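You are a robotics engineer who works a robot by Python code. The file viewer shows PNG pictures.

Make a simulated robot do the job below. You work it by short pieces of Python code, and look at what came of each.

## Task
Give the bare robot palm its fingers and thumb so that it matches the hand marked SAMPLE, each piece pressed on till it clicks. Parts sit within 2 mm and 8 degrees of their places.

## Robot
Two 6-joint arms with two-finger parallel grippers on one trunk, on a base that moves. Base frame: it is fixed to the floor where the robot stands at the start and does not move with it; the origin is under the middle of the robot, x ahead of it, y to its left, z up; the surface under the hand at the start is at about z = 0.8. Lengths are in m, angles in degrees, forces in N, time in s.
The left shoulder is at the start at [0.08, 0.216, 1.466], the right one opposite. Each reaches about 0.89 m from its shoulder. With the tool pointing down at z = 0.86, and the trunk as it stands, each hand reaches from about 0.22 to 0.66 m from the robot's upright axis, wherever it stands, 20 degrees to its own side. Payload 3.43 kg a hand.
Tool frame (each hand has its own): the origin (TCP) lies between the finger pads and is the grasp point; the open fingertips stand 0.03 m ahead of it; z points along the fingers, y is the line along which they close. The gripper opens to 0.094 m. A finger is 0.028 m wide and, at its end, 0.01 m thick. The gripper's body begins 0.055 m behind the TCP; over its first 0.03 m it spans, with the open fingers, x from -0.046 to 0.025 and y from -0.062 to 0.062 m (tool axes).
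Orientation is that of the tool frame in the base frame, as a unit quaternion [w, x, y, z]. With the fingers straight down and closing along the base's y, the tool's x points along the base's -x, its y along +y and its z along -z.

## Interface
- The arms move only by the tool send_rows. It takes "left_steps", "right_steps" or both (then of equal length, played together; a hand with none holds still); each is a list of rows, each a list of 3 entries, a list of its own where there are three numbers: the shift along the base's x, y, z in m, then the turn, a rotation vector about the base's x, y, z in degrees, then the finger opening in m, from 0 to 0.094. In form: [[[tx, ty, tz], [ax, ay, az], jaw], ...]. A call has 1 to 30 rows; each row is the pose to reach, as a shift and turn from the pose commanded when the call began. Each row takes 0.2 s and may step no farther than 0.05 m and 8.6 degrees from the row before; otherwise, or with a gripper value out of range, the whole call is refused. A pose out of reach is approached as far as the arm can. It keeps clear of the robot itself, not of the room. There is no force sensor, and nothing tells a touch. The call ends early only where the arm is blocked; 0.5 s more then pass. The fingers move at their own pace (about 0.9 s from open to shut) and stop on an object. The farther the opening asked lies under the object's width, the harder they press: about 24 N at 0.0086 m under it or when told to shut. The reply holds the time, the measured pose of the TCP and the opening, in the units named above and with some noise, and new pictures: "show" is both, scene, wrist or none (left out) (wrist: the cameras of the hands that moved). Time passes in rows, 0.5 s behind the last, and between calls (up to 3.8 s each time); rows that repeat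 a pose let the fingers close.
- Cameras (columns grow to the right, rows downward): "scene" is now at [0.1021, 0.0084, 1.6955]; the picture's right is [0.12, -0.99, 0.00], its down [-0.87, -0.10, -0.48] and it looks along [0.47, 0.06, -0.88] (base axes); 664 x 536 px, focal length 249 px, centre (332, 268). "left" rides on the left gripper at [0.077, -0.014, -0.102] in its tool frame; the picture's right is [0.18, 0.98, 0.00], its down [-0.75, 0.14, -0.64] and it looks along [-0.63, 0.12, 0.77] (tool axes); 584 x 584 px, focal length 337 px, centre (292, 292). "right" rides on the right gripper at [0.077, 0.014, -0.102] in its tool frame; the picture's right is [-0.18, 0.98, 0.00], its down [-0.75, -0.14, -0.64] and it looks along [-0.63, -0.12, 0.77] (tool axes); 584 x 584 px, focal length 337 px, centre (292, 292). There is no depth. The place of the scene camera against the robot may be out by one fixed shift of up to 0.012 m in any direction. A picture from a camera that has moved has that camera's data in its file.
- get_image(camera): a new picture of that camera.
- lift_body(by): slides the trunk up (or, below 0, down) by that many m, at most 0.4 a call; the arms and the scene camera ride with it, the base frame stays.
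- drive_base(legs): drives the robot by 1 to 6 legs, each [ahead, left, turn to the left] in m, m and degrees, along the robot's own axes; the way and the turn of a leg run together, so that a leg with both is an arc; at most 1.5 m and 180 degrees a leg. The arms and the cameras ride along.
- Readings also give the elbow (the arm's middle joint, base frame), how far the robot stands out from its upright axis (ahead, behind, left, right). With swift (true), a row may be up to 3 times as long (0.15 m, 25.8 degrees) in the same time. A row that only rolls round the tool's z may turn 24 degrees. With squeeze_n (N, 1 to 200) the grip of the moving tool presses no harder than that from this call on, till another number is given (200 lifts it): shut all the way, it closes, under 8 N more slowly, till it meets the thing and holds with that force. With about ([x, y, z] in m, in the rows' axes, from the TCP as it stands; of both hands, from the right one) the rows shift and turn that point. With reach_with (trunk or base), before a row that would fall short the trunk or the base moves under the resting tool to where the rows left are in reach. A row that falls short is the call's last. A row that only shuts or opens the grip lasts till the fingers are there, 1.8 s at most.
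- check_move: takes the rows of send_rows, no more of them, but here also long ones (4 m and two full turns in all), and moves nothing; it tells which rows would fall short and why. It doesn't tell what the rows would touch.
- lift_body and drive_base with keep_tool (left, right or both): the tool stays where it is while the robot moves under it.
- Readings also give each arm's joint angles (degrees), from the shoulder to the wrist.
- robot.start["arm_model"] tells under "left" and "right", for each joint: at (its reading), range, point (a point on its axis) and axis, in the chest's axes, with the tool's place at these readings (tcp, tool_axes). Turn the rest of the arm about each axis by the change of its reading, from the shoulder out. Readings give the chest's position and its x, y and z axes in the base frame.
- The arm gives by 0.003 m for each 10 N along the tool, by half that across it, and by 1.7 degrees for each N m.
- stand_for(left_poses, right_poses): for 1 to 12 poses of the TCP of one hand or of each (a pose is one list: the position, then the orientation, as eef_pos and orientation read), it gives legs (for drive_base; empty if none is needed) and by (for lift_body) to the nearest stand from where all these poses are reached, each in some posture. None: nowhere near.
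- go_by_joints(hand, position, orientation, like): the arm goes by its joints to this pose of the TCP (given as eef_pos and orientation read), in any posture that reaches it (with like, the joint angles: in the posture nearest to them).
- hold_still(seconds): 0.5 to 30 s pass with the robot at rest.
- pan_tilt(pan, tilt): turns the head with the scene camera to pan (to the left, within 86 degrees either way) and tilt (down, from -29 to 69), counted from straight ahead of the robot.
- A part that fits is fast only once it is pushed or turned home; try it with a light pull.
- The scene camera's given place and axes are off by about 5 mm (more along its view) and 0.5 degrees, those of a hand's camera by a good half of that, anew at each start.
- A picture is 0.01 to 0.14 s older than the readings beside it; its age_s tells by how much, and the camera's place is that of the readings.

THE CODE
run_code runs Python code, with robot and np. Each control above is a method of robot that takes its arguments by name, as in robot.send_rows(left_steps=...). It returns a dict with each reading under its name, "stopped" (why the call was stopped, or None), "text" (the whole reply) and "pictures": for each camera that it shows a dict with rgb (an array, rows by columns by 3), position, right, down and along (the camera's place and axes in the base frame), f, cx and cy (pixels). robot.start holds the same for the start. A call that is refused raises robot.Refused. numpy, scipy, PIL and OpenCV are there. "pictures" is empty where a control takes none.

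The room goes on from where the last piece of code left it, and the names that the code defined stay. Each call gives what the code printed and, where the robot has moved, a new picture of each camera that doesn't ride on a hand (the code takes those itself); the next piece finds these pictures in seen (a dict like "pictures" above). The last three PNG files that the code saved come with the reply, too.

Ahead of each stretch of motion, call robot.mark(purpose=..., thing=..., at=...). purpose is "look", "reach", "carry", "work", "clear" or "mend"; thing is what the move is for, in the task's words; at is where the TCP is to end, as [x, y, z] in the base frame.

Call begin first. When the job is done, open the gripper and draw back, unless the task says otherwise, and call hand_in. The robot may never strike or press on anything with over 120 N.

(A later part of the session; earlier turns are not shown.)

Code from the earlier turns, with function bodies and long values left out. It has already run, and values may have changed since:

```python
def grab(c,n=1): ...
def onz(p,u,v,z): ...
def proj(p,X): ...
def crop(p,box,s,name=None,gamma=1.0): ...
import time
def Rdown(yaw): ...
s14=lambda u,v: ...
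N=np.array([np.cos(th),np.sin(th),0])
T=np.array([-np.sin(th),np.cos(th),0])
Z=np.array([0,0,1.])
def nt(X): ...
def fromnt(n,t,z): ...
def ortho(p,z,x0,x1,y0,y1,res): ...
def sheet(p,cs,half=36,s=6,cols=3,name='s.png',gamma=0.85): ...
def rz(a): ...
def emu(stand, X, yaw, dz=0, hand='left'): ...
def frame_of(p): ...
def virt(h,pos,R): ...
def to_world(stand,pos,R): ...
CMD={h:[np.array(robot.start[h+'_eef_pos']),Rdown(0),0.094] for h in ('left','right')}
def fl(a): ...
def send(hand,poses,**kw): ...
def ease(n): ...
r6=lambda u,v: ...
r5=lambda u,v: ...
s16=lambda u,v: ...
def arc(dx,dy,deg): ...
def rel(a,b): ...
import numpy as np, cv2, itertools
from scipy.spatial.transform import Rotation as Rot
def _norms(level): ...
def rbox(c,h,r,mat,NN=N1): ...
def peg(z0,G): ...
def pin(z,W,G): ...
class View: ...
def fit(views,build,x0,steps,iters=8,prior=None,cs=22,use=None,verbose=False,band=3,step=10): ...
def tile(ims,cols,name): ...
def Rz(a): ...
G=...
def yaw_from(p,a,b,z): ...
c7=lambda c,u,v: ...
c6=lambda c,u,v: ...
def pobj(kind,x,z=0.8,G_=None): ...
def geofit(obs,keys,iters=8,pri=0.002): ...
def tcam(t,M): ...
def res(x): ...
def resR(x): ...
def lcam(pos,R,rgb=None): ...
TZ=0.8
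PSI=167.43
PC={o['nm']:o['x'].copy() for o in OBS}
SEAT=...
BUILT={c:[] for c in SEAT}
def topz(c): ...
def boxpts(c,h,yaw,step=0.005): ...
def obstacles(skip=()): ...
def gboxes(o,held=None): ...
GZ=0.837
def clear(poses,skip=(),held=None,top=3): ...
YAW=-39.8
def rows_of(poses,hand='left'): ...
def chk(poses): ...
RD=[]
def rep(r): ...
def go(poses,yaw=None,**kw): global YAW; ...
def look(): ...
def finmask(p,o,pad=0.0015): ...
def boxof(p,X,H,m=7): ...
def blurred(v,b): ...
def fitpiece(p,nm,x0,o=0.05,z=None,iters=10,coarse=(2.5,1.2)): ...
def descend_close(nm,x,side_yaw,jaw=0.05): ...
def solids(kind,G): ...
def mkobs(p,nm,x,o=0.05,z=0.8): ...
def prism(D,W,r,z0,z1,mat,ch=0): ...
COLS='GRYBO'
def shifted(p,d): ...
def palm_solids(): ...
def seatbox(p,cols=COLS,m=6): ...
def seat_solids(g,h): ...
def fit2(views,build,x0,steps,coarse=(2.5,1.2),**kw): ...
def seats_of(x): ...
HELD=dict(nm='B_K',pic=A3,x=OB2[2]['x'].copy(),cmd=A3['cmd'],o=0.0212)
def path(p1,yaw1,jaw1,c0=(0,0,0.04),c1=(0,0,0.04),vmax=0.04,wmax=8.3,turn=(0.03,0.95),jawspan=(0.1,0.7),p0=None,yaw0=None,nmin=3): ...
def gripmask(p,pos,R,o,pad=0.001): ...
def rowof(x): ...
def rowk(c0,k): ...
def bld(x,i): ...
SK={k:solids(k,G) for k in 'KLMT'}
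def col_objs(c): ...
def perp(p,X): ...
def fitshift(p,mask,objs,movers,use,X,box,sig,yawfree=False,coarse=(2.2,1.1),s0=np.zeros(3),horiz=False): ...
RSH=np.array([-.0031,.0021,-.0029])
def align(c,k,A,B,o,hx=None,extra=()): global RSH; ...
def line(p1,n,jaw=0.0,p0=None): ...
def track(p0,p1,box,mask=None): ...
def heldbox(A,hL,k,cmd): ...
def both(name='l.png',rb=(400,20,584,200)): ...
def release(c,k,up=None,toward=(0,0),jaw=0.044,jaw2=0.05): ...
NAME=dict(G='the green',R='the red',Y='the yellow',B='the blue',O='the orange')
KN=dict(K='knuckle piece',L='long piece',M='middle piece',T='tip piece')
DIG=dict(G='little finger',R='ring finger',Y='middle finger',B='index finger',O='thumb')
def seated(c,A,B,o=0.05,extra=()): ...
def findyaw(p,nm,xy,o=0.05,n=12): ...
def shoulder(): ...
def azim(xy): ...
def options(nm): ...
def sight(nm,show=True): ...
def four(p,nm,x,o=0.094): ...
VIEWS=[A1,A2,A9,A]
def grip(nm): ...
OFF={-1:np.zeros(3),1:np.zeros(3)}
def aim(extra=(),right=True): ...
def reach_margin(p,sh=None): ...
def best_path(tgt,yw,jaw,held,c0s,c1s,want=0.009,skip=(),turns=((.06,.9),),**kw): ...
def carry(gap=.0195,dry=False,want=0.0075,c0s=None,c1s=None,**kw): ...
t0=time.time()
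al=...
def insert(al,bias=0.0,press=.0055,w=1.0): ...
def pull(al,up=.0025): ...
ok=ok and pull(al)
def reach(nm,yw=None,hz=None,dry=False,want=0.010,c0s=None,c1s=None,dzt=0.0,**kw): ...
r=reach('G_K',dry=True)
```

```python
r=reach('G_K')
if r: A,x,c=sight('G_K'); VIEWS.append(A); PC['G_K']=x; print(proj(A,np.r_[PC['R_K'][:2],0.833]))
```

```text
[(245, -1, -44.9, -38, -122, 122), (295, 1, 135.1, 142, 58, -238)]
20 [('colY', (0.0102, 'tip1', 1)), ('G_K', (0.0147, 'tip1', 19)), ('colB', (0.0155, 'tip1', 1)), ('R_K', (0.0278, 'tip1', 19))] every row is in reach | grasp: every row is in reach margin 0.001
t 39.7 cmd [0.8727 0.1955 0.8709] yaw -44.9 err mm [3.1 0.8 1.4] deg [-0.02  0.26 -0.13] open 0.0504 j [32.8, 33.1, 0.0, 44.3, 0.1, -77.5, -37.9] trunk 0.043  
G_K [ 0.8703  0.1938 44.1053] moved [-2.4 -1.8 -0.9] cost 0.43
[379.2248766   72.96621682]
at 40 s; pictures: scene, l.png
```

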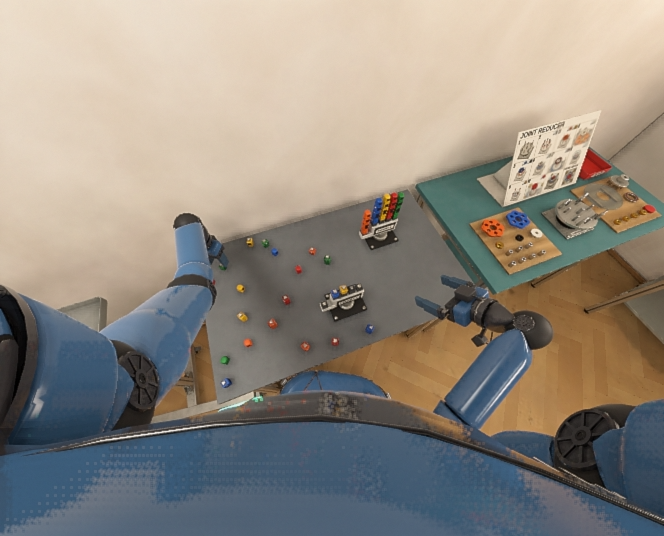

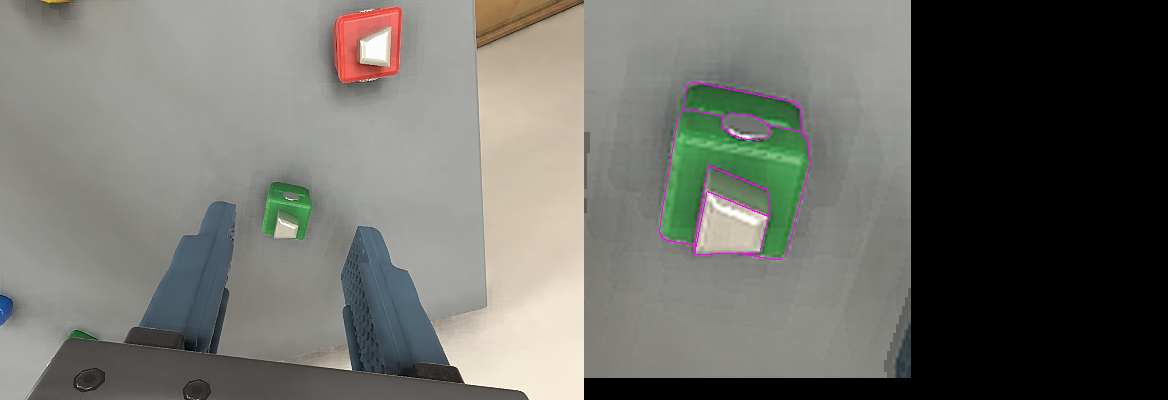

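```python
X=onz(A,376,47,0.833); y0=yaw_from(A,(391,44),(360,49),0.833)
xx,v=four(A,'R_K',np.r_[X[:2],y0],0.05); PC['R_K']=xx; tile([v.outline([pobj('K',xx)],2)],1,'r.png')
grip('G_K')
r=carry()
if r: al=aim()
```

```text
R_K [(0.72, 0), (0.92, 180), (1.02, 270), (1.03, 90)] [   0.8302    0.2584 -116.3337]
t 42.0 cmd [0.8703 0.1938 0.837 ] yaw -45.9 err mm [ 3.8  0.2 -0.1] deg [ 0.09  0.21 -0.01] open 0.0214 j [32.6, 38.4, 0.0, 27.7, 0.0, -66.3, -38.6] trunk 0.043  
20 [('colR', (0.0092, 'held', 18)), ('colY', (0.0095, 'tip1', 17)), ('colG', (0.0095, 'held', 19)), ('palm', (0.0298, 'held', 19))] [0.   0.   0.13] [ 0.08 -0.    0.04] top z 0.984 every row is in reach
t 46.6 cmd [ 0.4751 -0.1767  0.9688] yaw 77.4 err mm [ 1.   2.2 -0.1] deg [-0.23  0.11 -0.25] open 0.0214 j [-33.7, 16.5, 0.0, 88.4, 0.1, -104.7, 150.9] trunk 0.043  
held in tool [-9.5e-01 -2.0e-02  3.7e+01] yaw -0.5 target shift [-0.24 -0.15  0.  ] relL [ -0.26  -1.09 -19.5 ] rel [-4.700e-01  2.000e-02 -2.171e+01] lam 2.21 res 0.42 cost [0.67 0.67 0.32 0.24]
at 47 s; pictures: scene, r.png, a.png
```

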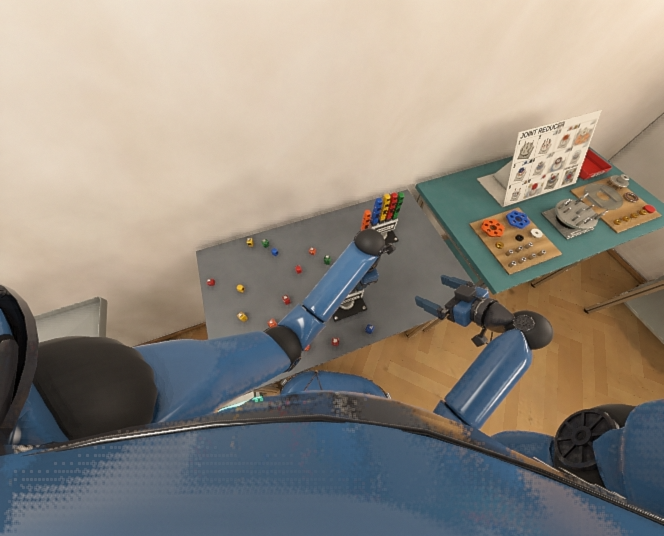

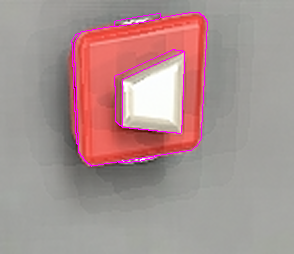

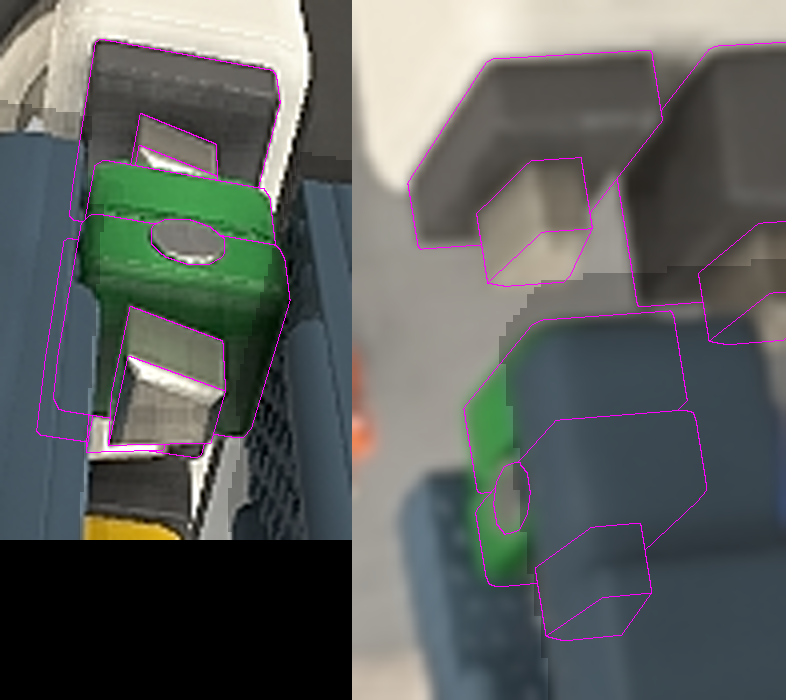

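```python
def finish(al,bias=.0008,up=None,toward=(0,0),**kw):
    ok=insert(al,bias=bias,**kw)
    ok=ok and pull(al); print('HOLDS' if ok else 'CHECK')
    if ok: release(al['nm'][0],al['nm'][2],up=up,toward=toward)
    A,B=both('r.png',RB); return ok
RB=(370,20,570,200)
ok=finish(al)
if ok:
    r=reach('R_K')
    if r: A,x,c=sight('R_K'); VIEWS.append(A); PC['R_K']=x
```

```text
using rel [ -0.4   -0.38 -20.91]
t 48.3 cmd [ 0.4747 -0.177   0.9424] yaw 77.4 err mm [2.4 3.  5. ] deg [-0.23  0.11 -0.25] open 0.0215 j [-33.7, 16.3, 0.0, 84.7, 0.1, -100.8, 150.9] trunk 0.043  
pressed: reading - seat -0.5 mm, slip px [0.13 0.92] q 0.97
t 49.1 cmd [ 0.4747 -0.177   0.9504] yaw 77.4 err mm [ 2.4  3.2 -3. ] deg [-0.39  0.12 -0.09] open 0.0213 j [-33.7, 15.9, 0.0, 85.4, 0.2, -100.9, 150.9] trunk 0.043  
pulled: rose 0.0 mm, slip px [-0.17  0.1 ] background px [-0.36  0.49] q 1.00
HOLDS
clear [('colG', (0.0092, 'tip-1', 0)), ('colR', (0.0103, 'tip-1', 0)), ('palm', (0.0218, 'tip-1', 0))] every row is in reach
t 50.9 cmd [ 0.4747 -0.177   0.9843] yaw 77.4 err mm [2.9 2.5 0.2] deg [ 0.07 -0.09 -0.18] open 0.0504 j [-33.9, 17.1, 0.0, 90.2, -0.1, -107.3, 151.1] trunk 0.043  
[(152, -1, 153.7, 154, 76, -76), (180, 1, -26.3, -26, -104, -76)]
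18 [('colY', (0.0127, 'tip1', 2)), ('R_K', (0.0145, 'tip-1', 17)), ('colG', (0.0186, 'tip1', 0)), ('colB', (0.0292, 'tip1', 3))] every row is in reach | grasp: every row is in reach margin 0.037
t 55.0 cmd [0.8302 0.2584 0.8709] yaw 153.7 err mm [2.2 1.6 0. ] deg [ 0.11 -0.03 -0.19] open 0.0504 j [39.6, 22.2, 0.0, 62.0, -0.1, -84.1, 153.9] trunk 0.043  
R_K [   0.8317    0.2569 -116.5441] moved [ 1.5 -1.5 -0.2] cost 0.68
at 55 s; pictures: scene, r.png, l.png
```

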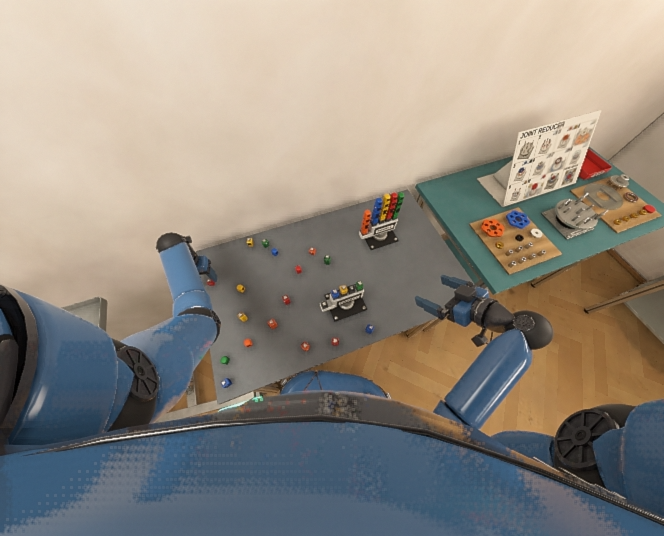

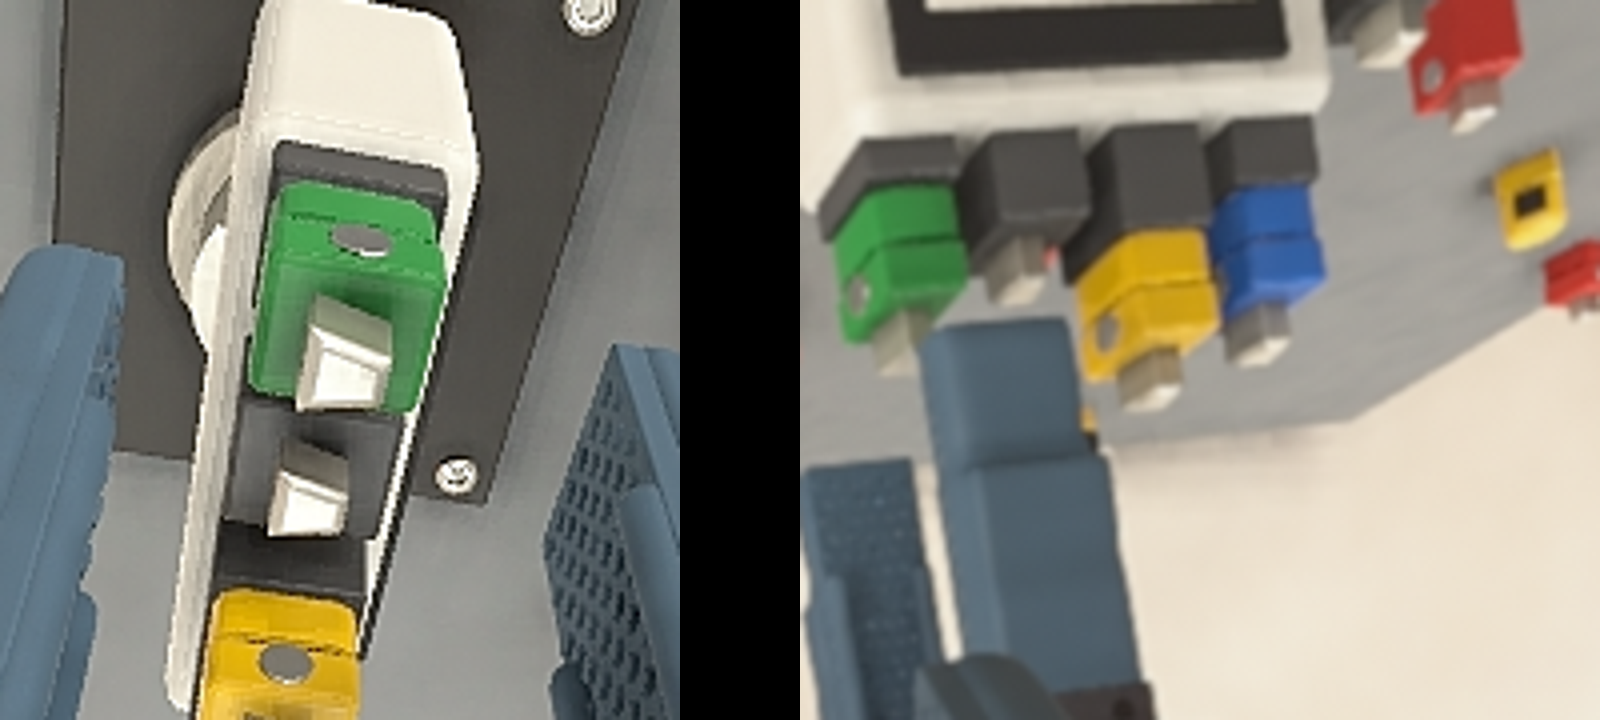

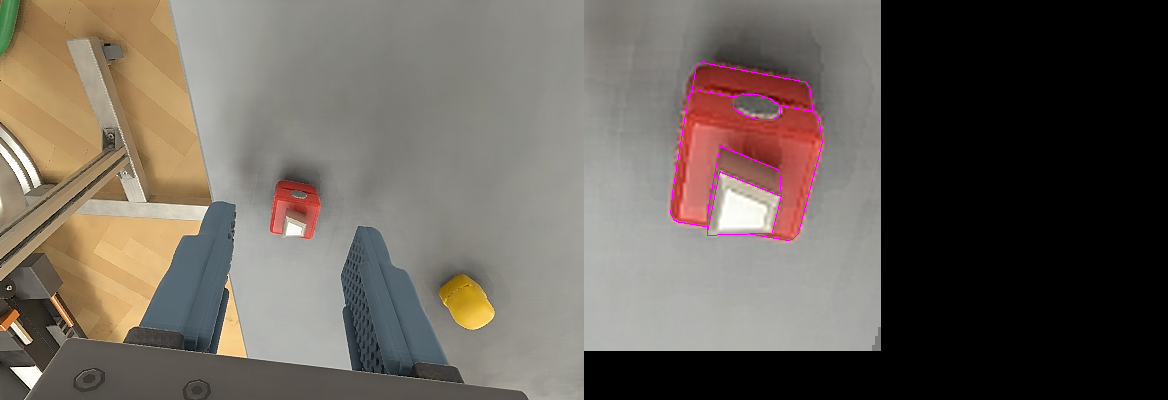

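```python
grip('R_K')
r=carry()
if r: al=aim()
```

```text
t 57.4 cmd [0.8317 0.2569 0.837 ] yaw 153.5 err mm [0.5 0.2 0.2] deg [ 0.11 -0.03  0.06] open 0.0214 j [39.3, 24.5, 0.0, 52.3, -0.1, -76.8, 154.1] trunk 0.043  
18 [('colY', (0.0031, 'tip1', 16)), ('colR', (0.0095, 'held', 17)), ('colG', (0.0099, 'held', 17)), ('colB', (0.0249, 'tip1', 15))] [0.   0.   0.14] [ 0.08 -0.    0.07] top z 1.006 every row is in reach
NOT MOVED
at 57 s; pictures: scene
```

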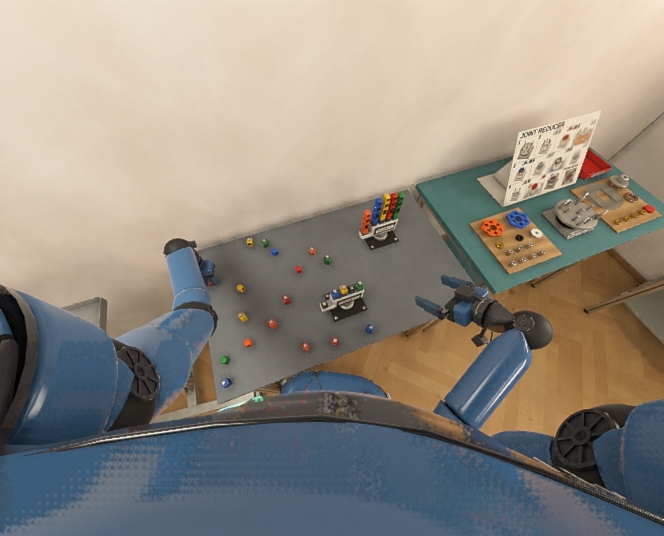

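```python
from scipy.interpolate import BSpline
def curve(cp,s):
    cp=np.array(cp); n=len(cp); k=3
    d=np.linalg.norm(np.diff(cp,axis=0),axis=1)**.5; u=np.r_[0,np.cumsum(d)]/d.sum()
    kn=np.r_[[0]*4,[u[j:j+3].mean() for j in range(1,n-3)],[1]*4]
    return BSpline(kn,cp,k)(s)
def path(p1,yaw1,jaw1,c0=(0,0,0.04),c1=(0,0,0.04),vmax=0.04,wmax=8.3,turn=(0.03,0.95),jawspan=(0.1,0.7),nmin=3):
    p0=CMD['left'][0]; yaw0=YAW; j0=CMD['left'][2]; p1=np.array(p1,float)
    c0=np.atleast_2d(c0); c1=np.atleast_2d(c1); s=np.linspace(0,1,601)
    C=curve([p0,*(p0+c0),*(p1+c1),p1],s)
    if len(c0)+len(c1)>2:
        L=np.r_[0,np.cumsum(np.linalg.norm(np.diff(C,axis=0),axis=1))]; a=0.5*L/L[-1]+0.5*s
    else: a=s
    sm=lambda u,sp:(lambda w:0.5*w*w*(3-2*w)+0.5*w)(np.clip((u-sp[0])/(sp[1]-sp[0]),0,1))
    Y=yaw0+(yaw1-yaw0)*sm(a,turn); J=j0+(jaw1-j0)*sm(a,jawspan)
    dC=np.diff(C,axis=0); ds=np.linalg.norm(dC,axis=1); tg=dC/(ds[:,None]+1e-12); bend=np.r_[0,np.degrees(np.linalg.norm(np.diff(tg,axis=0),axis=1))]*(ds>2e-5)
    dl=((ds/vmax)**4+(np.diff(Y)/wmax)**4+(bend/35)**4*(len(c0)+len(c1)>2))**.25+1e-9; Lc=np.r_[0,np.cumsum(dl)]
    n=nmin
    while True:
        w=np.ones(n); w[0]=.55; w[-1]=.3
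        if n>3: w[-2]=.7
        if w.sum()>=Lc[-1]: break
        n+=1
    ss=np.interp(np.cumsum(w)/w.sum()*Lc[-1],Lc,s)
    return [(np.array([np.interp(u,s,C[:,k]) for k in range(3)]),Rdown(np.interp(u,s,Y)),float(np.interp(u,s,J))) for u in ss]
def carry(gap=.0195,dry=False,want=0.0075,c0s=None,c1s=None,turns=((.06,.8),),**kw):
    nm=HELD['nm']; c,k=nm[0],nm[2]; yw=PSI-90 if HELD['side']<0 else PSI-270
    tgt=np.r_[SEAT[c][:2],topz(c)+gap+GZ-TZ]-N*(0 if k=='K' else .0008)+OFF[HELD['side']]
    d=CMD['left'][0]-tgt; s_=np.sign(d@N); dz=max(-d[2],0.03)
    c0s=c0s or [Z*dz*f for f in (.9,1.2)]
    c1s=c1s or ([N*s_*a+T*t_+Z*h for a,t_ in ((0,.06),(.06,.04),(.08,0)) for h in (.02,.05)]+
                [[N*s_*a+T*t_+Z*h,Z*h] for a,t_ in ((.03,.1),(.09,.03),(.1,0)) for h in (.012,.02,.028,.036,.046)])
    b=best_path(tgt,yw,0.0,k,c0s,c1s,want=want,turns=turns,**kw)
    if b is None: print('no path in reach; margin at target',reach_margin(tgt)); return None
    ps=b[1]; ck=chk(ps); print(len(ps),b[2][:3],'top z %.3f'%max(p[0][2] for p in ps),ck)
    if dry or b[0]<0.004 or ck!='every row is in reach': print('NOT MOVED'); return None
    robot.mark(purpose='carry',thing=NAME[c]+' '+KN[k],at=fl(tgt-[0,0,gap]))
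    return go(ps,yw)
r=carry()
if r: al=aim()
```

```text
20 [('colY', (0.0038, 'tip1', 19)), ('colR', (0.0095, 'held', 19)), ('colG', (0.0099, 'held', 19))] top z 0.996 every row is in reach
NOT MOVED
at 57 s; pictures: scene
```

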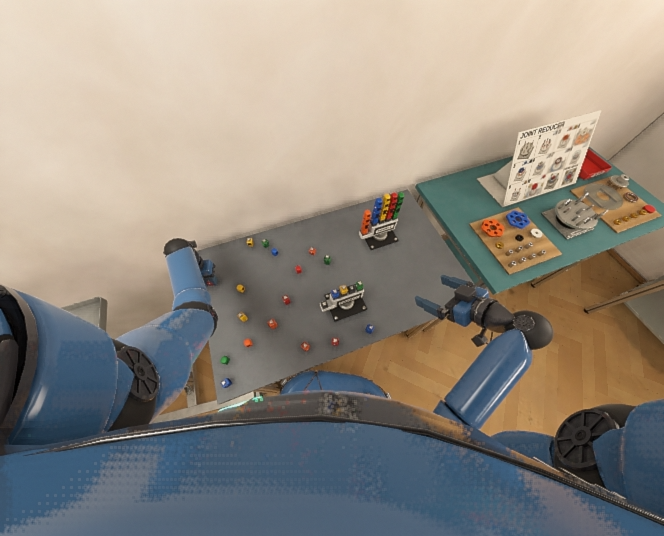

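```python
def clear(poses,skip=(),held=None,top=3,endfree=0.0,startfree=0.0):
    O=obstacles(skip); out={}
    pp=[CMD['left']]+list(poses); dense=[]
    for i,(a,b) in enumerate(zip(pp[:-1],pp[1:])):
        for s_ in (1/3,2/3,1): dense.append((a[0]+(np.array(b[0])-a[0])*s_,Rot.from_rotvec((b[1]*a[1].inv()).as_rotvec()*s_)*a[1],a[2]+(b[2]-a[2])*s_,i))
    for p,R,o,i in dense:
        if np.linalg.norm((p-pp[-1][0])[:2])<endfree and (R*pp[-1][1].inv()).magnitude()<.03: continue
        if np.linalg.norm((p-pp[0][0])[:2])<startfree and (R*pp[0][1].inv()).magnitude()<.03: continue
        M=R.as_matrix(); Bx=gboxes(max(o,.022) if not held else .023,held)
        for nm,Pn in O.items():
            if np.linalg.norm(Pn[0]-p)>0.3 and nm not in('wall','sample'): continue
            Q=(Pn-p)@M
            for bn,(c,h) in Bx.items():
                d=np.sqrt((np.maximum(np.abs(Q-c)-h,0)**2).sum(1).min())
                if d<out.get(nm,(9,))[0]: out[nm]=(round(float(d),4),bn,i)
    return sorted(out.items(),key=lambda kv:kv[1][0])[:top] or [('none',(9,'',0))]
def best_path(tgt,yw,jaw,held,c0s,c1s,want=0.009,skip=(),turns=((.06,.9),),**kw):
    cands=[]
    for c0 in c0s:
        for c1 in c1s:
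            for tn in turns:
                ps=path(tgt,yw,jaw,c0=c0,c1=c1,turn=tn,**kw); P_=np.array([CMD['left'][0]]+[p[0] for p in ps])
                if min(reach_margin(p) for p in P_[1:])<min(0.001,reach_margin(P_[-1])-1e-4,reach_margin(P_[0])-1e-4) or len(ps)>30: continue
                cands.append((np.linalg.norm(np.diff(P_,axis=0),axis=1).sum(),ps,c0,c1))
    cands.sort(key=lambda c:c[0]); best=None
    for L,ps,c0,c1 in cands:
        cl=clear(ps,skip=skip,held=held,top=4,endfree=.0015 if held else 0)
        if best is None or cl[0][1][0]>best[0]+3e-4: best=(cl[0][1][0],ps,cl,c0,c1)
        if cl[0][1][0]>=want: break
    return best
r=carry()
if r: al=aim()
```

```text
20 [('colY', (0.0078, 'held', 16)), ('colG', (0.0147, 'held', 18)), ('colR', (0.019, 'held', 18))] top z 1.003 every row is in reach
t 61.8 cmd [ 0.4815 -0.1481  0.9782] yaw 77.4 err mm [ 1.9 -0.   0.8] deg [ 0.    0.   -0.02] open 0.0212 j [-31.9, 13.1, 0.0, 95.0, 0.0, -108.0, 149.4] trunk 0.043  
held in tool [ 1.58 -0.16 37.  ] yaw -1.9 target shift [-0.25  1.25  0.  ] relL [ -0.42   2.83 -19.5 ] rel [ -0.54   3.47 -20.75] lam 1.25 res 0.27 cost [0.72 0.69 0.24 0.42]
at 62 s; pictures: scene, a.png
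```

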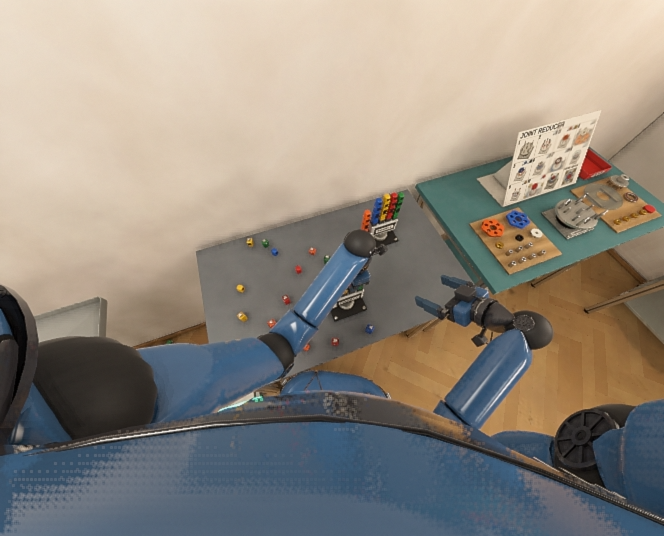

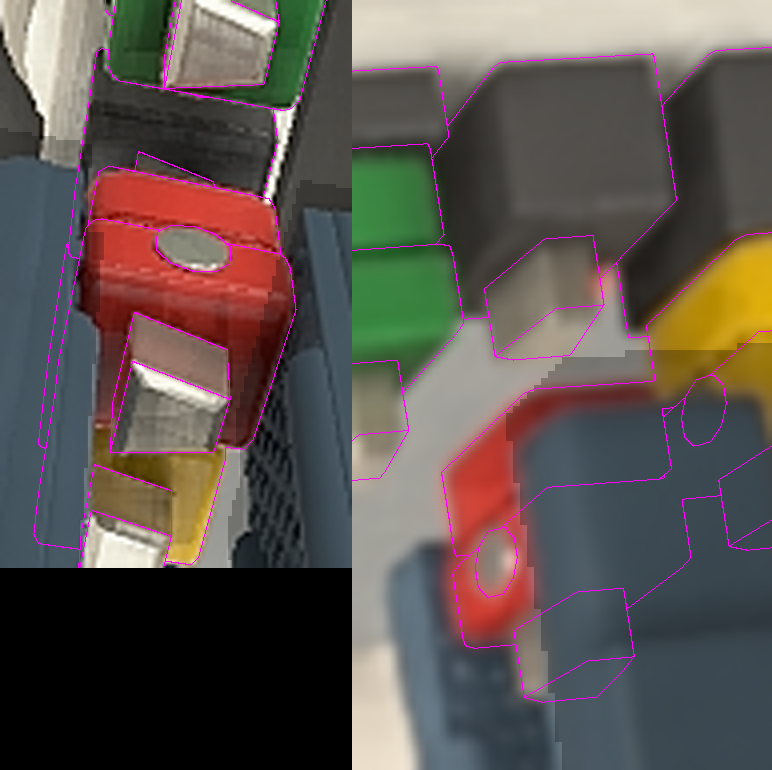

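```python
a2=align('R','K',al['A'],al['B'],HELD['o'],extra=('G',))
if np.linalg.norm(a2['rel']-al['rel'])<0.001:
    ok=finish(al)
    print(options('O_K'),reach_margin(np.r_[PC['O_K'][:2],GZ]))
    PC['O_K'][:2]+=[-.001,-.001]
    reach('O_K',dry=True)
```

```text
held in tool [ 1.58 -0.16 37.  ] yaw -1.9 target shift [-0.02  1.35  0.  ] relL [ -0.18   2.93 -19.5 ] rel [ -0.26   3.35 -20.32] lam 0.82 res 0.31 cost [0.72 0.72 0.27 0.39]
using rel [ -0.46   3.06 -19.95]
t 63.4 cmd [ 0.4818 -0.145   0.9528] yaw 77.4 err mm [ 1.5 -0.4  7. ] deg [-0.41 -0.04  0.07] open 0.0212 j [-31.7, 12.1, 0.0, 92.7, 0.1, -104.5, 149.1] trunk 0.043  
pressed: reading - seat 1.5 mm, slip px [-0.08  0.06] q 0.82
t 64.1 cmd [ 0.4818 -0.145   0.9608] yaw 77.4 err mm [ 1.5 -0.4 -1. ] deg [-0.14  0.18 -0.02] open 0.0212 j [-31.7, 12.0, 0.0, 92.9, 0.1, -104.9, 149.1] trunk 0.043  
pulled: rose 0.0 mm, slip px [0.01 0.06] background px [-0.03 -0.04] q 1.00
HOLDS
clear [('colR', (0.0091, 'tip-1', 0)), ('colY', (0.0091, 'fin-1', 0)), ('colG', (0.0114, 'tip-1', 0))] every row is in reach
t 65.7 cmd [ 0.4818 -0.145   0.9947] yaw 77.4 err mm [2.  2.1 0.1] deg [-0.22  0.27 -0.02] open 0.0504 j [-31.6, 12.9, 0.0, 98.0, 0.2, -110.8, 149.0] trunk 0.043  
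[(180, 1, -54.2, -8, -132, -48)] -0.02673263593745756
[(180, 1, -54.2, -8, -132, -48)]
19 [('colY', (0.0116, 'tip1', 1)), ('G_L', (0.0146, 'fin-1', 18)), ('O_K', (0.0148, 'tip-1', 18)), ('colR', (0.0152, 'tip1', 0))] every row is in reach | grasp: left hand would fall short: row 2 (row 2: the arm is stretched; short by 0.035 m and 0.0 degrees; the last pose is in reach with the trunk moved by -0.15 m; with reach_with the robot looks for a place from which the rows are in reach) margin -0.027
NOT MOVED
at 66 s; pictures: scene, a.png, r.png
```

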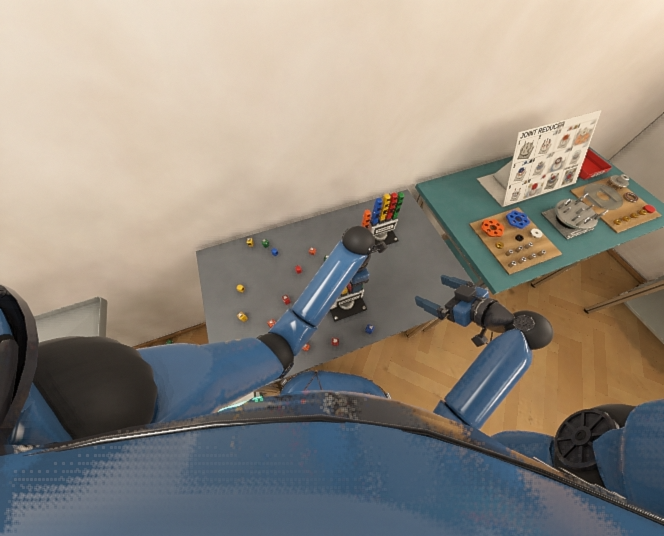

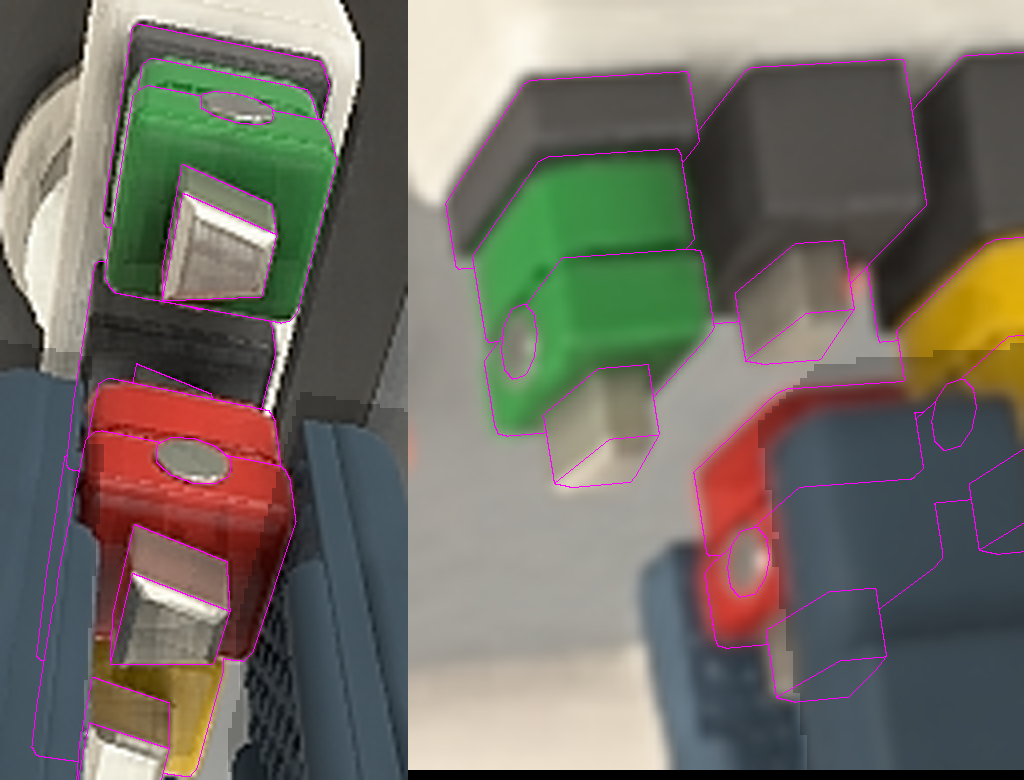

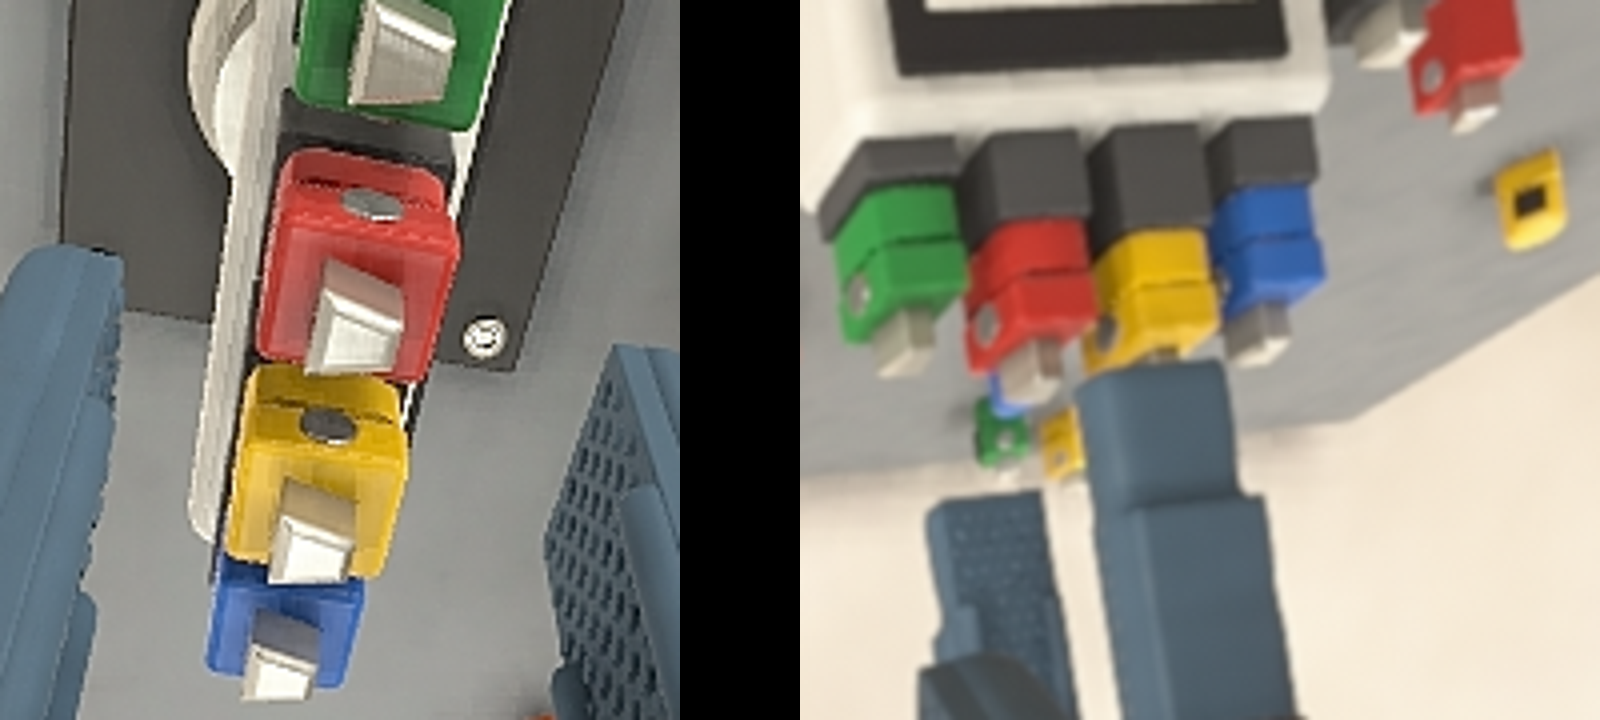

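```python
def lift(by,**kw):
    t0=RD[-1][4]['trunk travel left (down, up)'][1]
    r=robot.lift_body(by=float(by),**kw); d=t0-r['trunk travel left (down, up)'][1]
    if abs(d-by)<0.0012: d=by
    if not kw.get('keep_tool'): CMD['left'][0]=CMD['left'][0]+Z*d
    rep(r); return r
r=reach('O_K',dzt=0.06)
if r:
    A,x,c=sight('O_K')
    if np.linalg.norm(x[:2]-PC['O_K'][:2])<0.008:
        PC['O_K']=x; lift(-0.06); A,x,c=sight('O_K'); PC['O_K']=x; VIEWS.append(A)
```

```text
[(180, 1, -54.2, -8, -132, -48)]
19 [('colY', (0.0124, 'tip1', 1)), ('colR', (0.0157, 'tip1', 0)), ('colG', (0.0282, 'tip1', 0)), ('colB', (0.0331, 'tip1', 2))] every row is in reach | grasp: every row is in reach margin 0.008
t 70.3 cmd [ 0.7393 -0.1445  0.9309] yaw -54.2 err mm [ 2.6  0.7 -1.2] deg [0.   0.26 0.04] open 0.0504 j [-6.0, 38.2, 0.0, 46.2, 0.1, -84.5, -8.3] trunk 0.043  
O_K [ 7.379000e-01 -1.410000e-01 -1.446551e+02] moved [-1.4  3.6 -0.4] cost 0.57
t 71.6 cmd [ 0.7393 -0.1445  0.8709] yaw -54.2 err mm [ 2.4  0.7 -0.2] deg [0.05 0.1  0.1 ] open 0.0504 j [-6.0, 38.1, 0.0, 46.6, 0.1, -84.8, -8.3] trunk 0.103  
O_K [ 7.378000e-01 -1.409000e-01 -1.442353e+02] moved [-0.1  0.   0.4] cost 0.57
at 72 s; pictures: scene, l.png
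```

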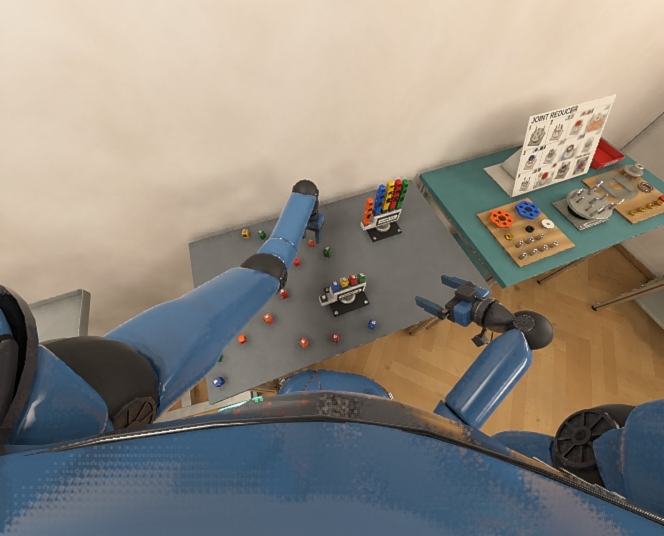

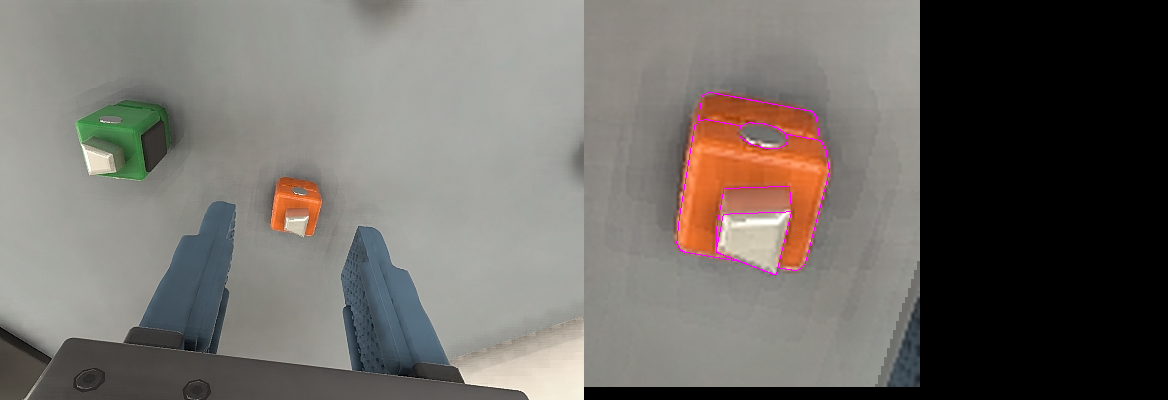

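```python
xx,c,v=fitpiece(A,'G_L',PC['G_L']); print(xx,PC['G_L'],c); PC['G_L']=xx
grip('O_K'); print(HELD['side'])
r=carry(c1s=[N*.08+T*.02+Z*h for h in (0.0,.008,.015)]+[[N*.09+T*.02+Z*h,Z*h] for h in (.003,.006)])
if r: al=aim()
```

```text
[ 0.66367452 -0.16728256 38.76075216] [ 0.66582706 -0.16939914 39.72991408] 0.41754487
t 73.8 cmd [ 0.7378 -0.1409  0.837 ] yaw -54.2 err mm [ 4.1  1.6 -1. ] deg [0.   0.26 0.13] open 0.0216 j [-5.8, 39.9, 0.0, 36.9, 0.2, -76.9, -8.5] trunk 0.103  
1
11 [('palm', (0.0074, 'tip-1', 10)), ('colO', (0.0094, 'held', 9)), ('colB', (0.0147, 'fin1', 10))] top z 0.933 every row is in reach
t 76.5 cmd [ 0.4977 -0.0495  0.9335] yaw -102.6 err mm [ 2.7  1.3 -1. ] deg [ 0.14 -0.18 -0.02] open 0.0216 j [-24.3, 0.3, 0.0, 113.6, -0.2, -113.9, -38.5] trunk 0.103  
held in tool [-0.63 -0.13 37.  ] yaw 0.3 target shift [-1.12 -0.85  0.  ] relL [ -0.99  -0.22 -19.5 ] rel [ -1.1    0.45 -18.18] lam -1.32 res -0.51 cost [0.66 0.54 0.57 0.61]
at 76 s; pictures: scene, a.png
```

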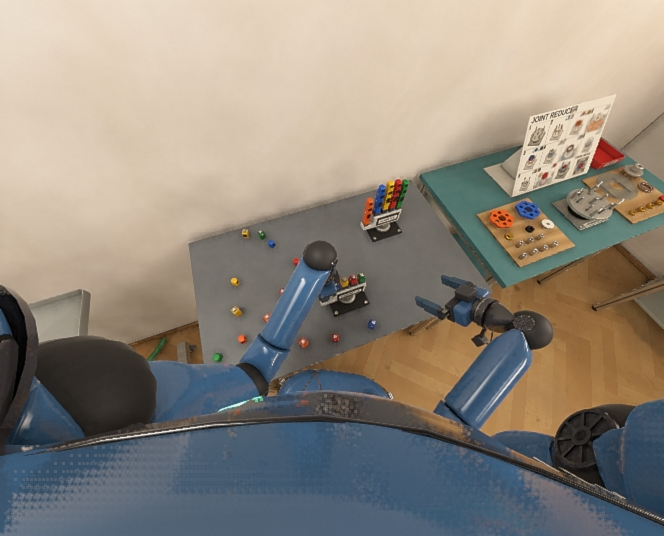

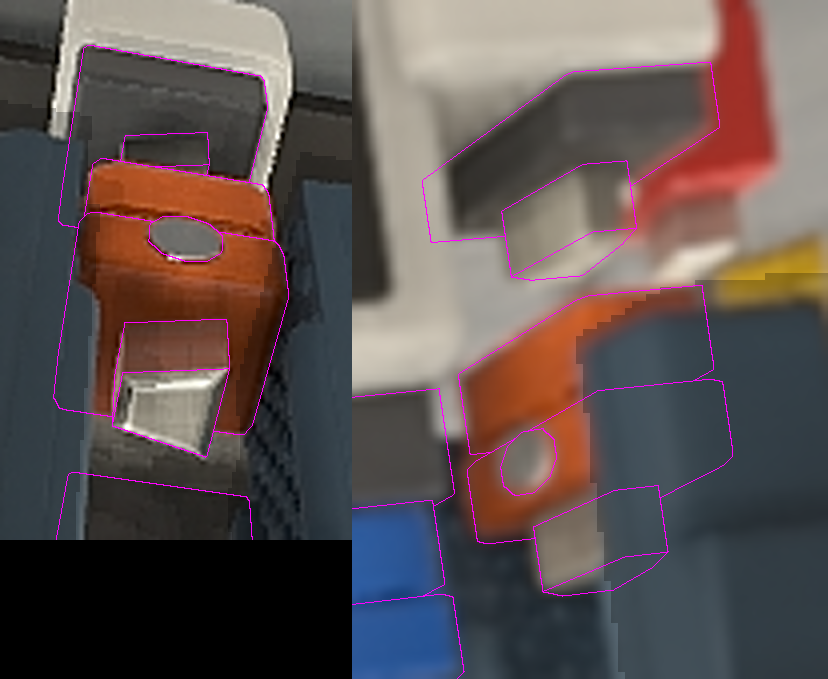

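```python
B=al['B']; cp,cR=CMD['left'][0],CMD['left'][1]
im=B['rgb']; red=(im[...,0]-im[...,1]>45)&(im[...,1]-im[...,2]<22)
m=gripmask(shifted(B,-RSH),cp,cR,HELD['o'])&~(cv2.dilate(red.astype(np.uint8),np.ones((3,3),np.uint8))>0)
tL,hL=al['tL'],al['hL']; uv=proj(B,tL+RSH); m2=m.copy(); m2[:,:int(uv[0]-14)]=False
ob=[(seat_solids(G,.008),tL+RSH,Rz(PSI)),(SK['K'],hL+RSH,Rz(PSI))]
s1,_,c1,v1,o1=fitshift(B,m2,ob,[0],[0],tL+RSH,(uv[0]-25,uv[1]-22,uv[0]+30,uv[1]+22),.9,coarse=(1.2,))
uh=proj(B,hL+RSH)
s2,_,c2,v2,o2=fitshift(B,m,o1,[1],[1],hL+RSH,(uh[0]-25,uh[1]-18,uh[0]+25,uh[1]+42),.9,coarse=(1.2,))
a,b,_=perp(B,tL+RSH); dL=tL-al['A']['position']; dL/=-dL[2]; d=s1-s2
print('horizontal lam',(a@d)/(a@dL)*1e3,'weight',a@dL,'vertical lam',(b@d)/(b@dL)*1e3,'weight',b@dL,c1,c2,nt(dL))
tile([View(B,(uv[0]-25,uv[1]-22,uv[0]+30,uv[1]+60),mask=m).outline(o2,7)],1,'a.png')
```

```text
horizontal lam -2.6554290261270057 weight 0.4055326157975182 vertical lam -1.5525646618994444 weight -1.0494534423413029 0.32894292 0.4271135 [ 0.0892888  -0.50823089 -1.        ]
at 76 s; pictures: a.png
```

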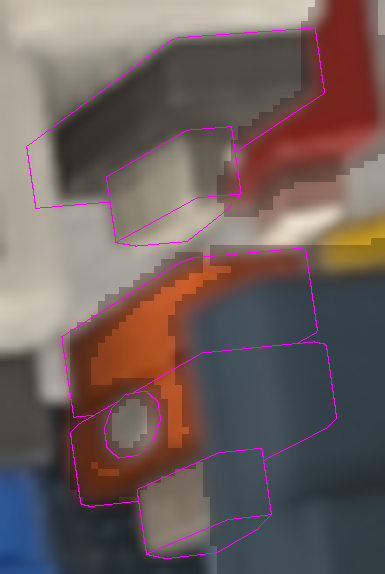

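```python
SEAT['O']=fromnt(.4958,.0605,.8792)
ok=insert(al,bias=.0009)
ok=ok and pull(al); print('HOLDS' if ok else 'CHECK', reach_margin(CMD['left'][0]+Z*.02))
```

```text
using rel [ -1.18   0.91 -17.28]
t 78.1 cmd [ 0.4967 -0.0483  0.9107] yaw -102.6 err mm [2.1 0.6 4.5] deg [ 0.14 -0.18  0.07] open 0.0216 j [-24.3, -0.4, 0.0, 111.0, -0.1, -110.7, -38.4] trunk 0.103  
pressed: reading - seat -1.0 mm, slip px [0.06 0.  ] q 0.98
t 79.1 cmd [ 0.4967 -0.0483  0.9187] yaw -102.6 err mm [ 1.2  1.4 -0.5] deg [-0.04 -0.32 -0.02] open 0.0216 j [-24.5, -0.6, 0.0, 112.0, -0.3, -111.2, -38.3] trunk 0.103  
pulled: rose 3.0 mm, slip px [ 0.01 -0.01] background px [ 0.51 -2.06] q 0.99
CHECK 0.0008762433597068742
at 79 s; pictures: scene
```

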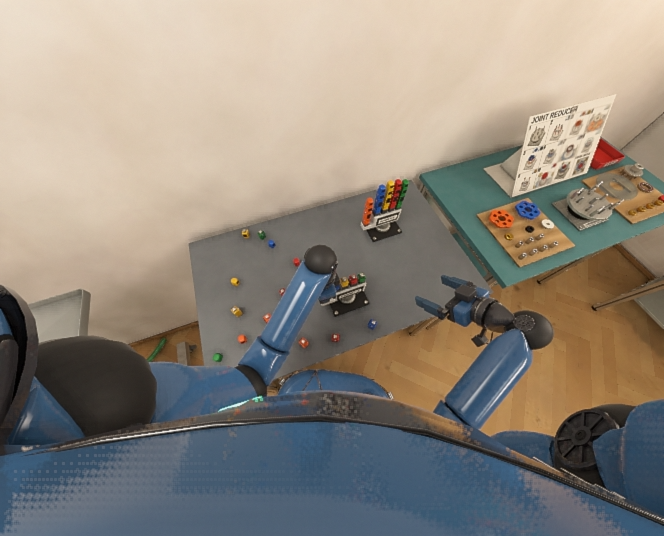

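```python
Ps=al['Ps']
robot.mark(purpose='mend',thing='lift the orange knuckle clear to press it again',at=fl(Ps+Z*.016))
r=go(line(Ps+Z*.016,3))
al=aim()
```

```text
t 80.0 cmd [ 0.4967 -0.0483  0.9322] yaw -102.6 err mm [0.7 0.2 2. ] deg [-0.04 -0.32 -0.02] open 0.0215 j [-24.5, 0.3, 0.0, 113.7, -0.2, -113.9, -38.2] trunk 0.103  
held in tool [-0.69 -0.08 37.  ] yaw -0.2 target shift [-0.5   1.74  0.  ] relL [  0.06   2.01 -16.02] rel [  0.29   0.84 -18.33] lam 2.31 res -0.27 cost [0.72 0.53 0.59 0.56]
at 80 s; pictures: scene, a.png
```

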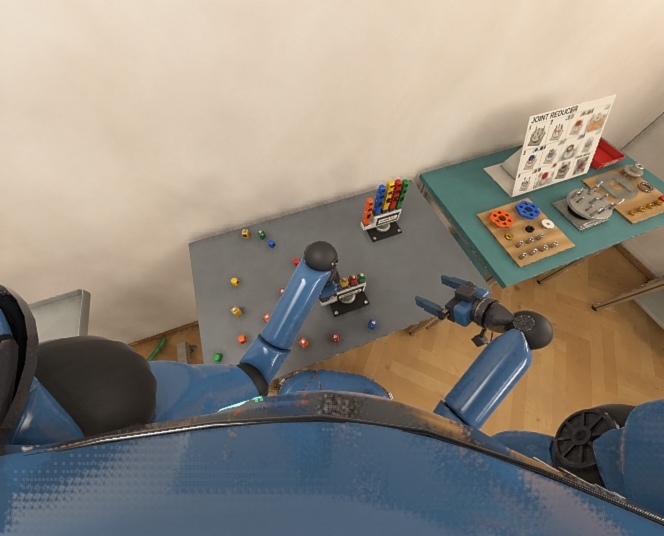

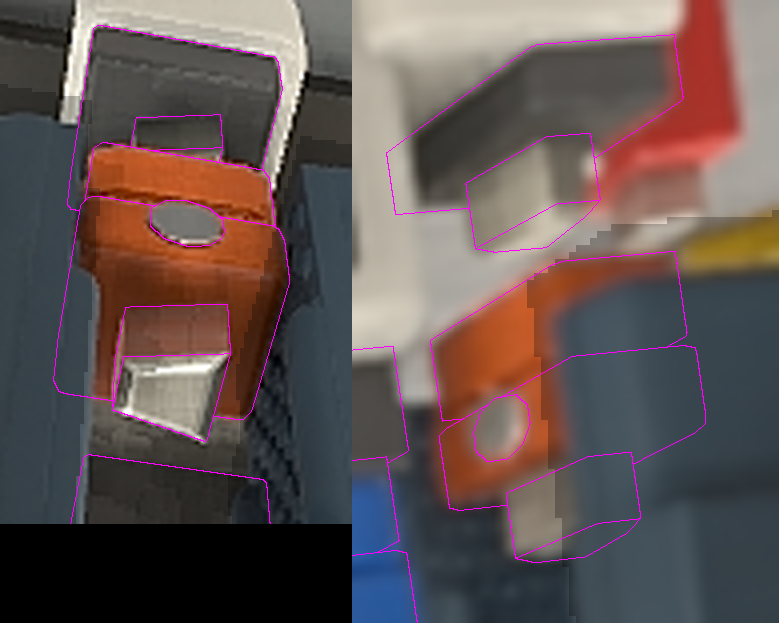

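```python
ok=insert(al,bias=.0007,press=.008)
ok=ok and pull(al); print('HOLDS' if ok else 'CHECK', reach_margin(CMD['left'][0]+Z*.02))
```

```text
using rel [  0.22   1.2  -17.63]
t 81.6 cmd [ 0.4972 -0.0472  0.9066] yaw -102.6 err mm [0.  0.  7.7] deg [-0.04 -0.32  0.07] open 0.0216 j [-24.2, -0.4, 0.0, 111.0, -0.1, -110.4, -38.5] trunk 0.103  
pressed: reading - seat -0.3 mm, slip px [-0.09  0.09] q 0.98
t 82.4 cmd [ 0.4972 -0.0472  0.9171] yaw -102.6 err mm [ 0.  -0.1 -2.8] deg [ 0.13 -0.34 -0.02] open 0.0216 j [-24.4, -0.5, 0.0, 111.4, -0.2, -110.8, -38.3] trunk 0.103  
pulled: rose 0.0 mm, slip px [-0.29  0.08] background px [-0.02  0.05] q 1.00
HOLDS 0.0016901876236964375
at 82 s; pictures: scene
```

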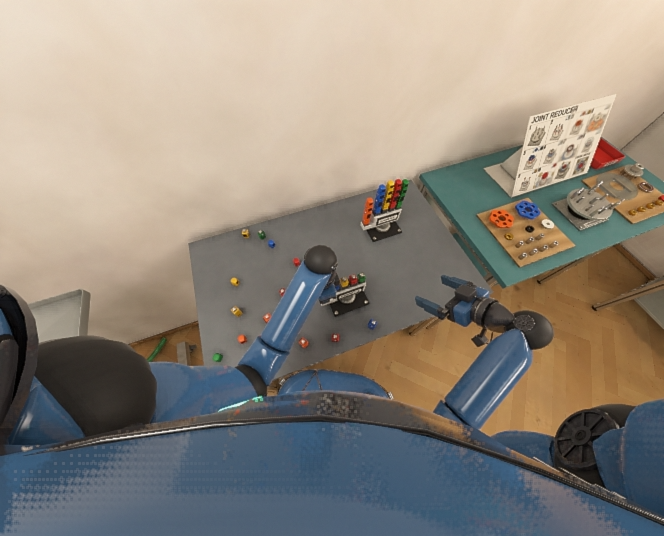

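```python
def release_lift(c,k,by,jaw=0.046):
    BUILT[c].append(k); p0=CMD['left'][0].copy()
    robot.mark(purpose='clear',thing=NAME[c]+' '+KN[k],at=fl(p0+Z*by))
    r=go([(p0,CMD['left'][1],jaw)]); assert r['left_opening']>0.04
    return lift(by)
def both(name='r.png',rb=None):
    A=look(); B=grab('right',4); Bs=shifted(B,-RSH)
    uv=proj(Bs,np.array([SEAT['G']-Z*.015-T*.02,SEAT['O']-Z*.01+T*.02,np.r_[SEAT['G'][:2],max(topz(c) for c in COLS)+.025]-T*.02]))
    rb=(int(uv[:,0].min()-8),max(int(uv[:,1].min()-5),0),min(int(uv[:,0].max()+8),584),int(uv[:,1].max()+5))
    tile([np.array(crop(A,(205,130,375,320),3,None,0.85)),np.array(crop(B,rb,3,None,0.85))],2,name); return A,B
release_lift('O','K',0.05); A,B=both()
r=reach('G_L')
if r: A,x,c=sight('G_L'); VIEWS.append(A); PC['G_L']=x
```

```text
t 83.2 cmd [ 0.4972 -0.0472  0.9171] yaw -102.6 err mm [1.6 0.2 0.7] deg [-0.04 -0.32  0.07] open 0.0462 j [-24.4, -0.4, 0.0, 111.5, -0.2, -111.0, -38.4] trunk 0.103  
t 84.4 cmd [ 0.4972 -0.0472  0.9671] yaw -102.6 err mm [ 0.2 -0.6 -0.7] deg [ 0.05 -0.25 -0.02] open 0.0462 j [-24.4, -0.5, 0.0, 111.5, -0.2, -110.9, -38.3] trunk 0.053  
[(180, -1, -51.2, 2, 51, 129)]
10 [('colB', (0.0127, 'tip-1', 1)), ('G_L', (0.0148, 'tip-1', 9)), ('colY', (0.0293, 'tip-1', 2)), ('colO', (0.0314, 'tip-1', 0))] every row is in reach | grasp: every row is in reach margin 0.004
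t 86.9 cmd [ 0.6637 -0.1673  0.8894] yaw -51.2 err mm [ 1.7 -0.4  0.1] deg [ 0.31  0.11 -0.14] open 0.0492 j [-13.7, 32.2, 0.0, 51.0, -0.1, -83.6, 2.3] trunk 0.053  
G_L [ 0.6642 -0.1669 38.9851] moved [0.6 0.4 0.2] cost 0.44
at 87 s; pictures: scene, r.png, l.png
```

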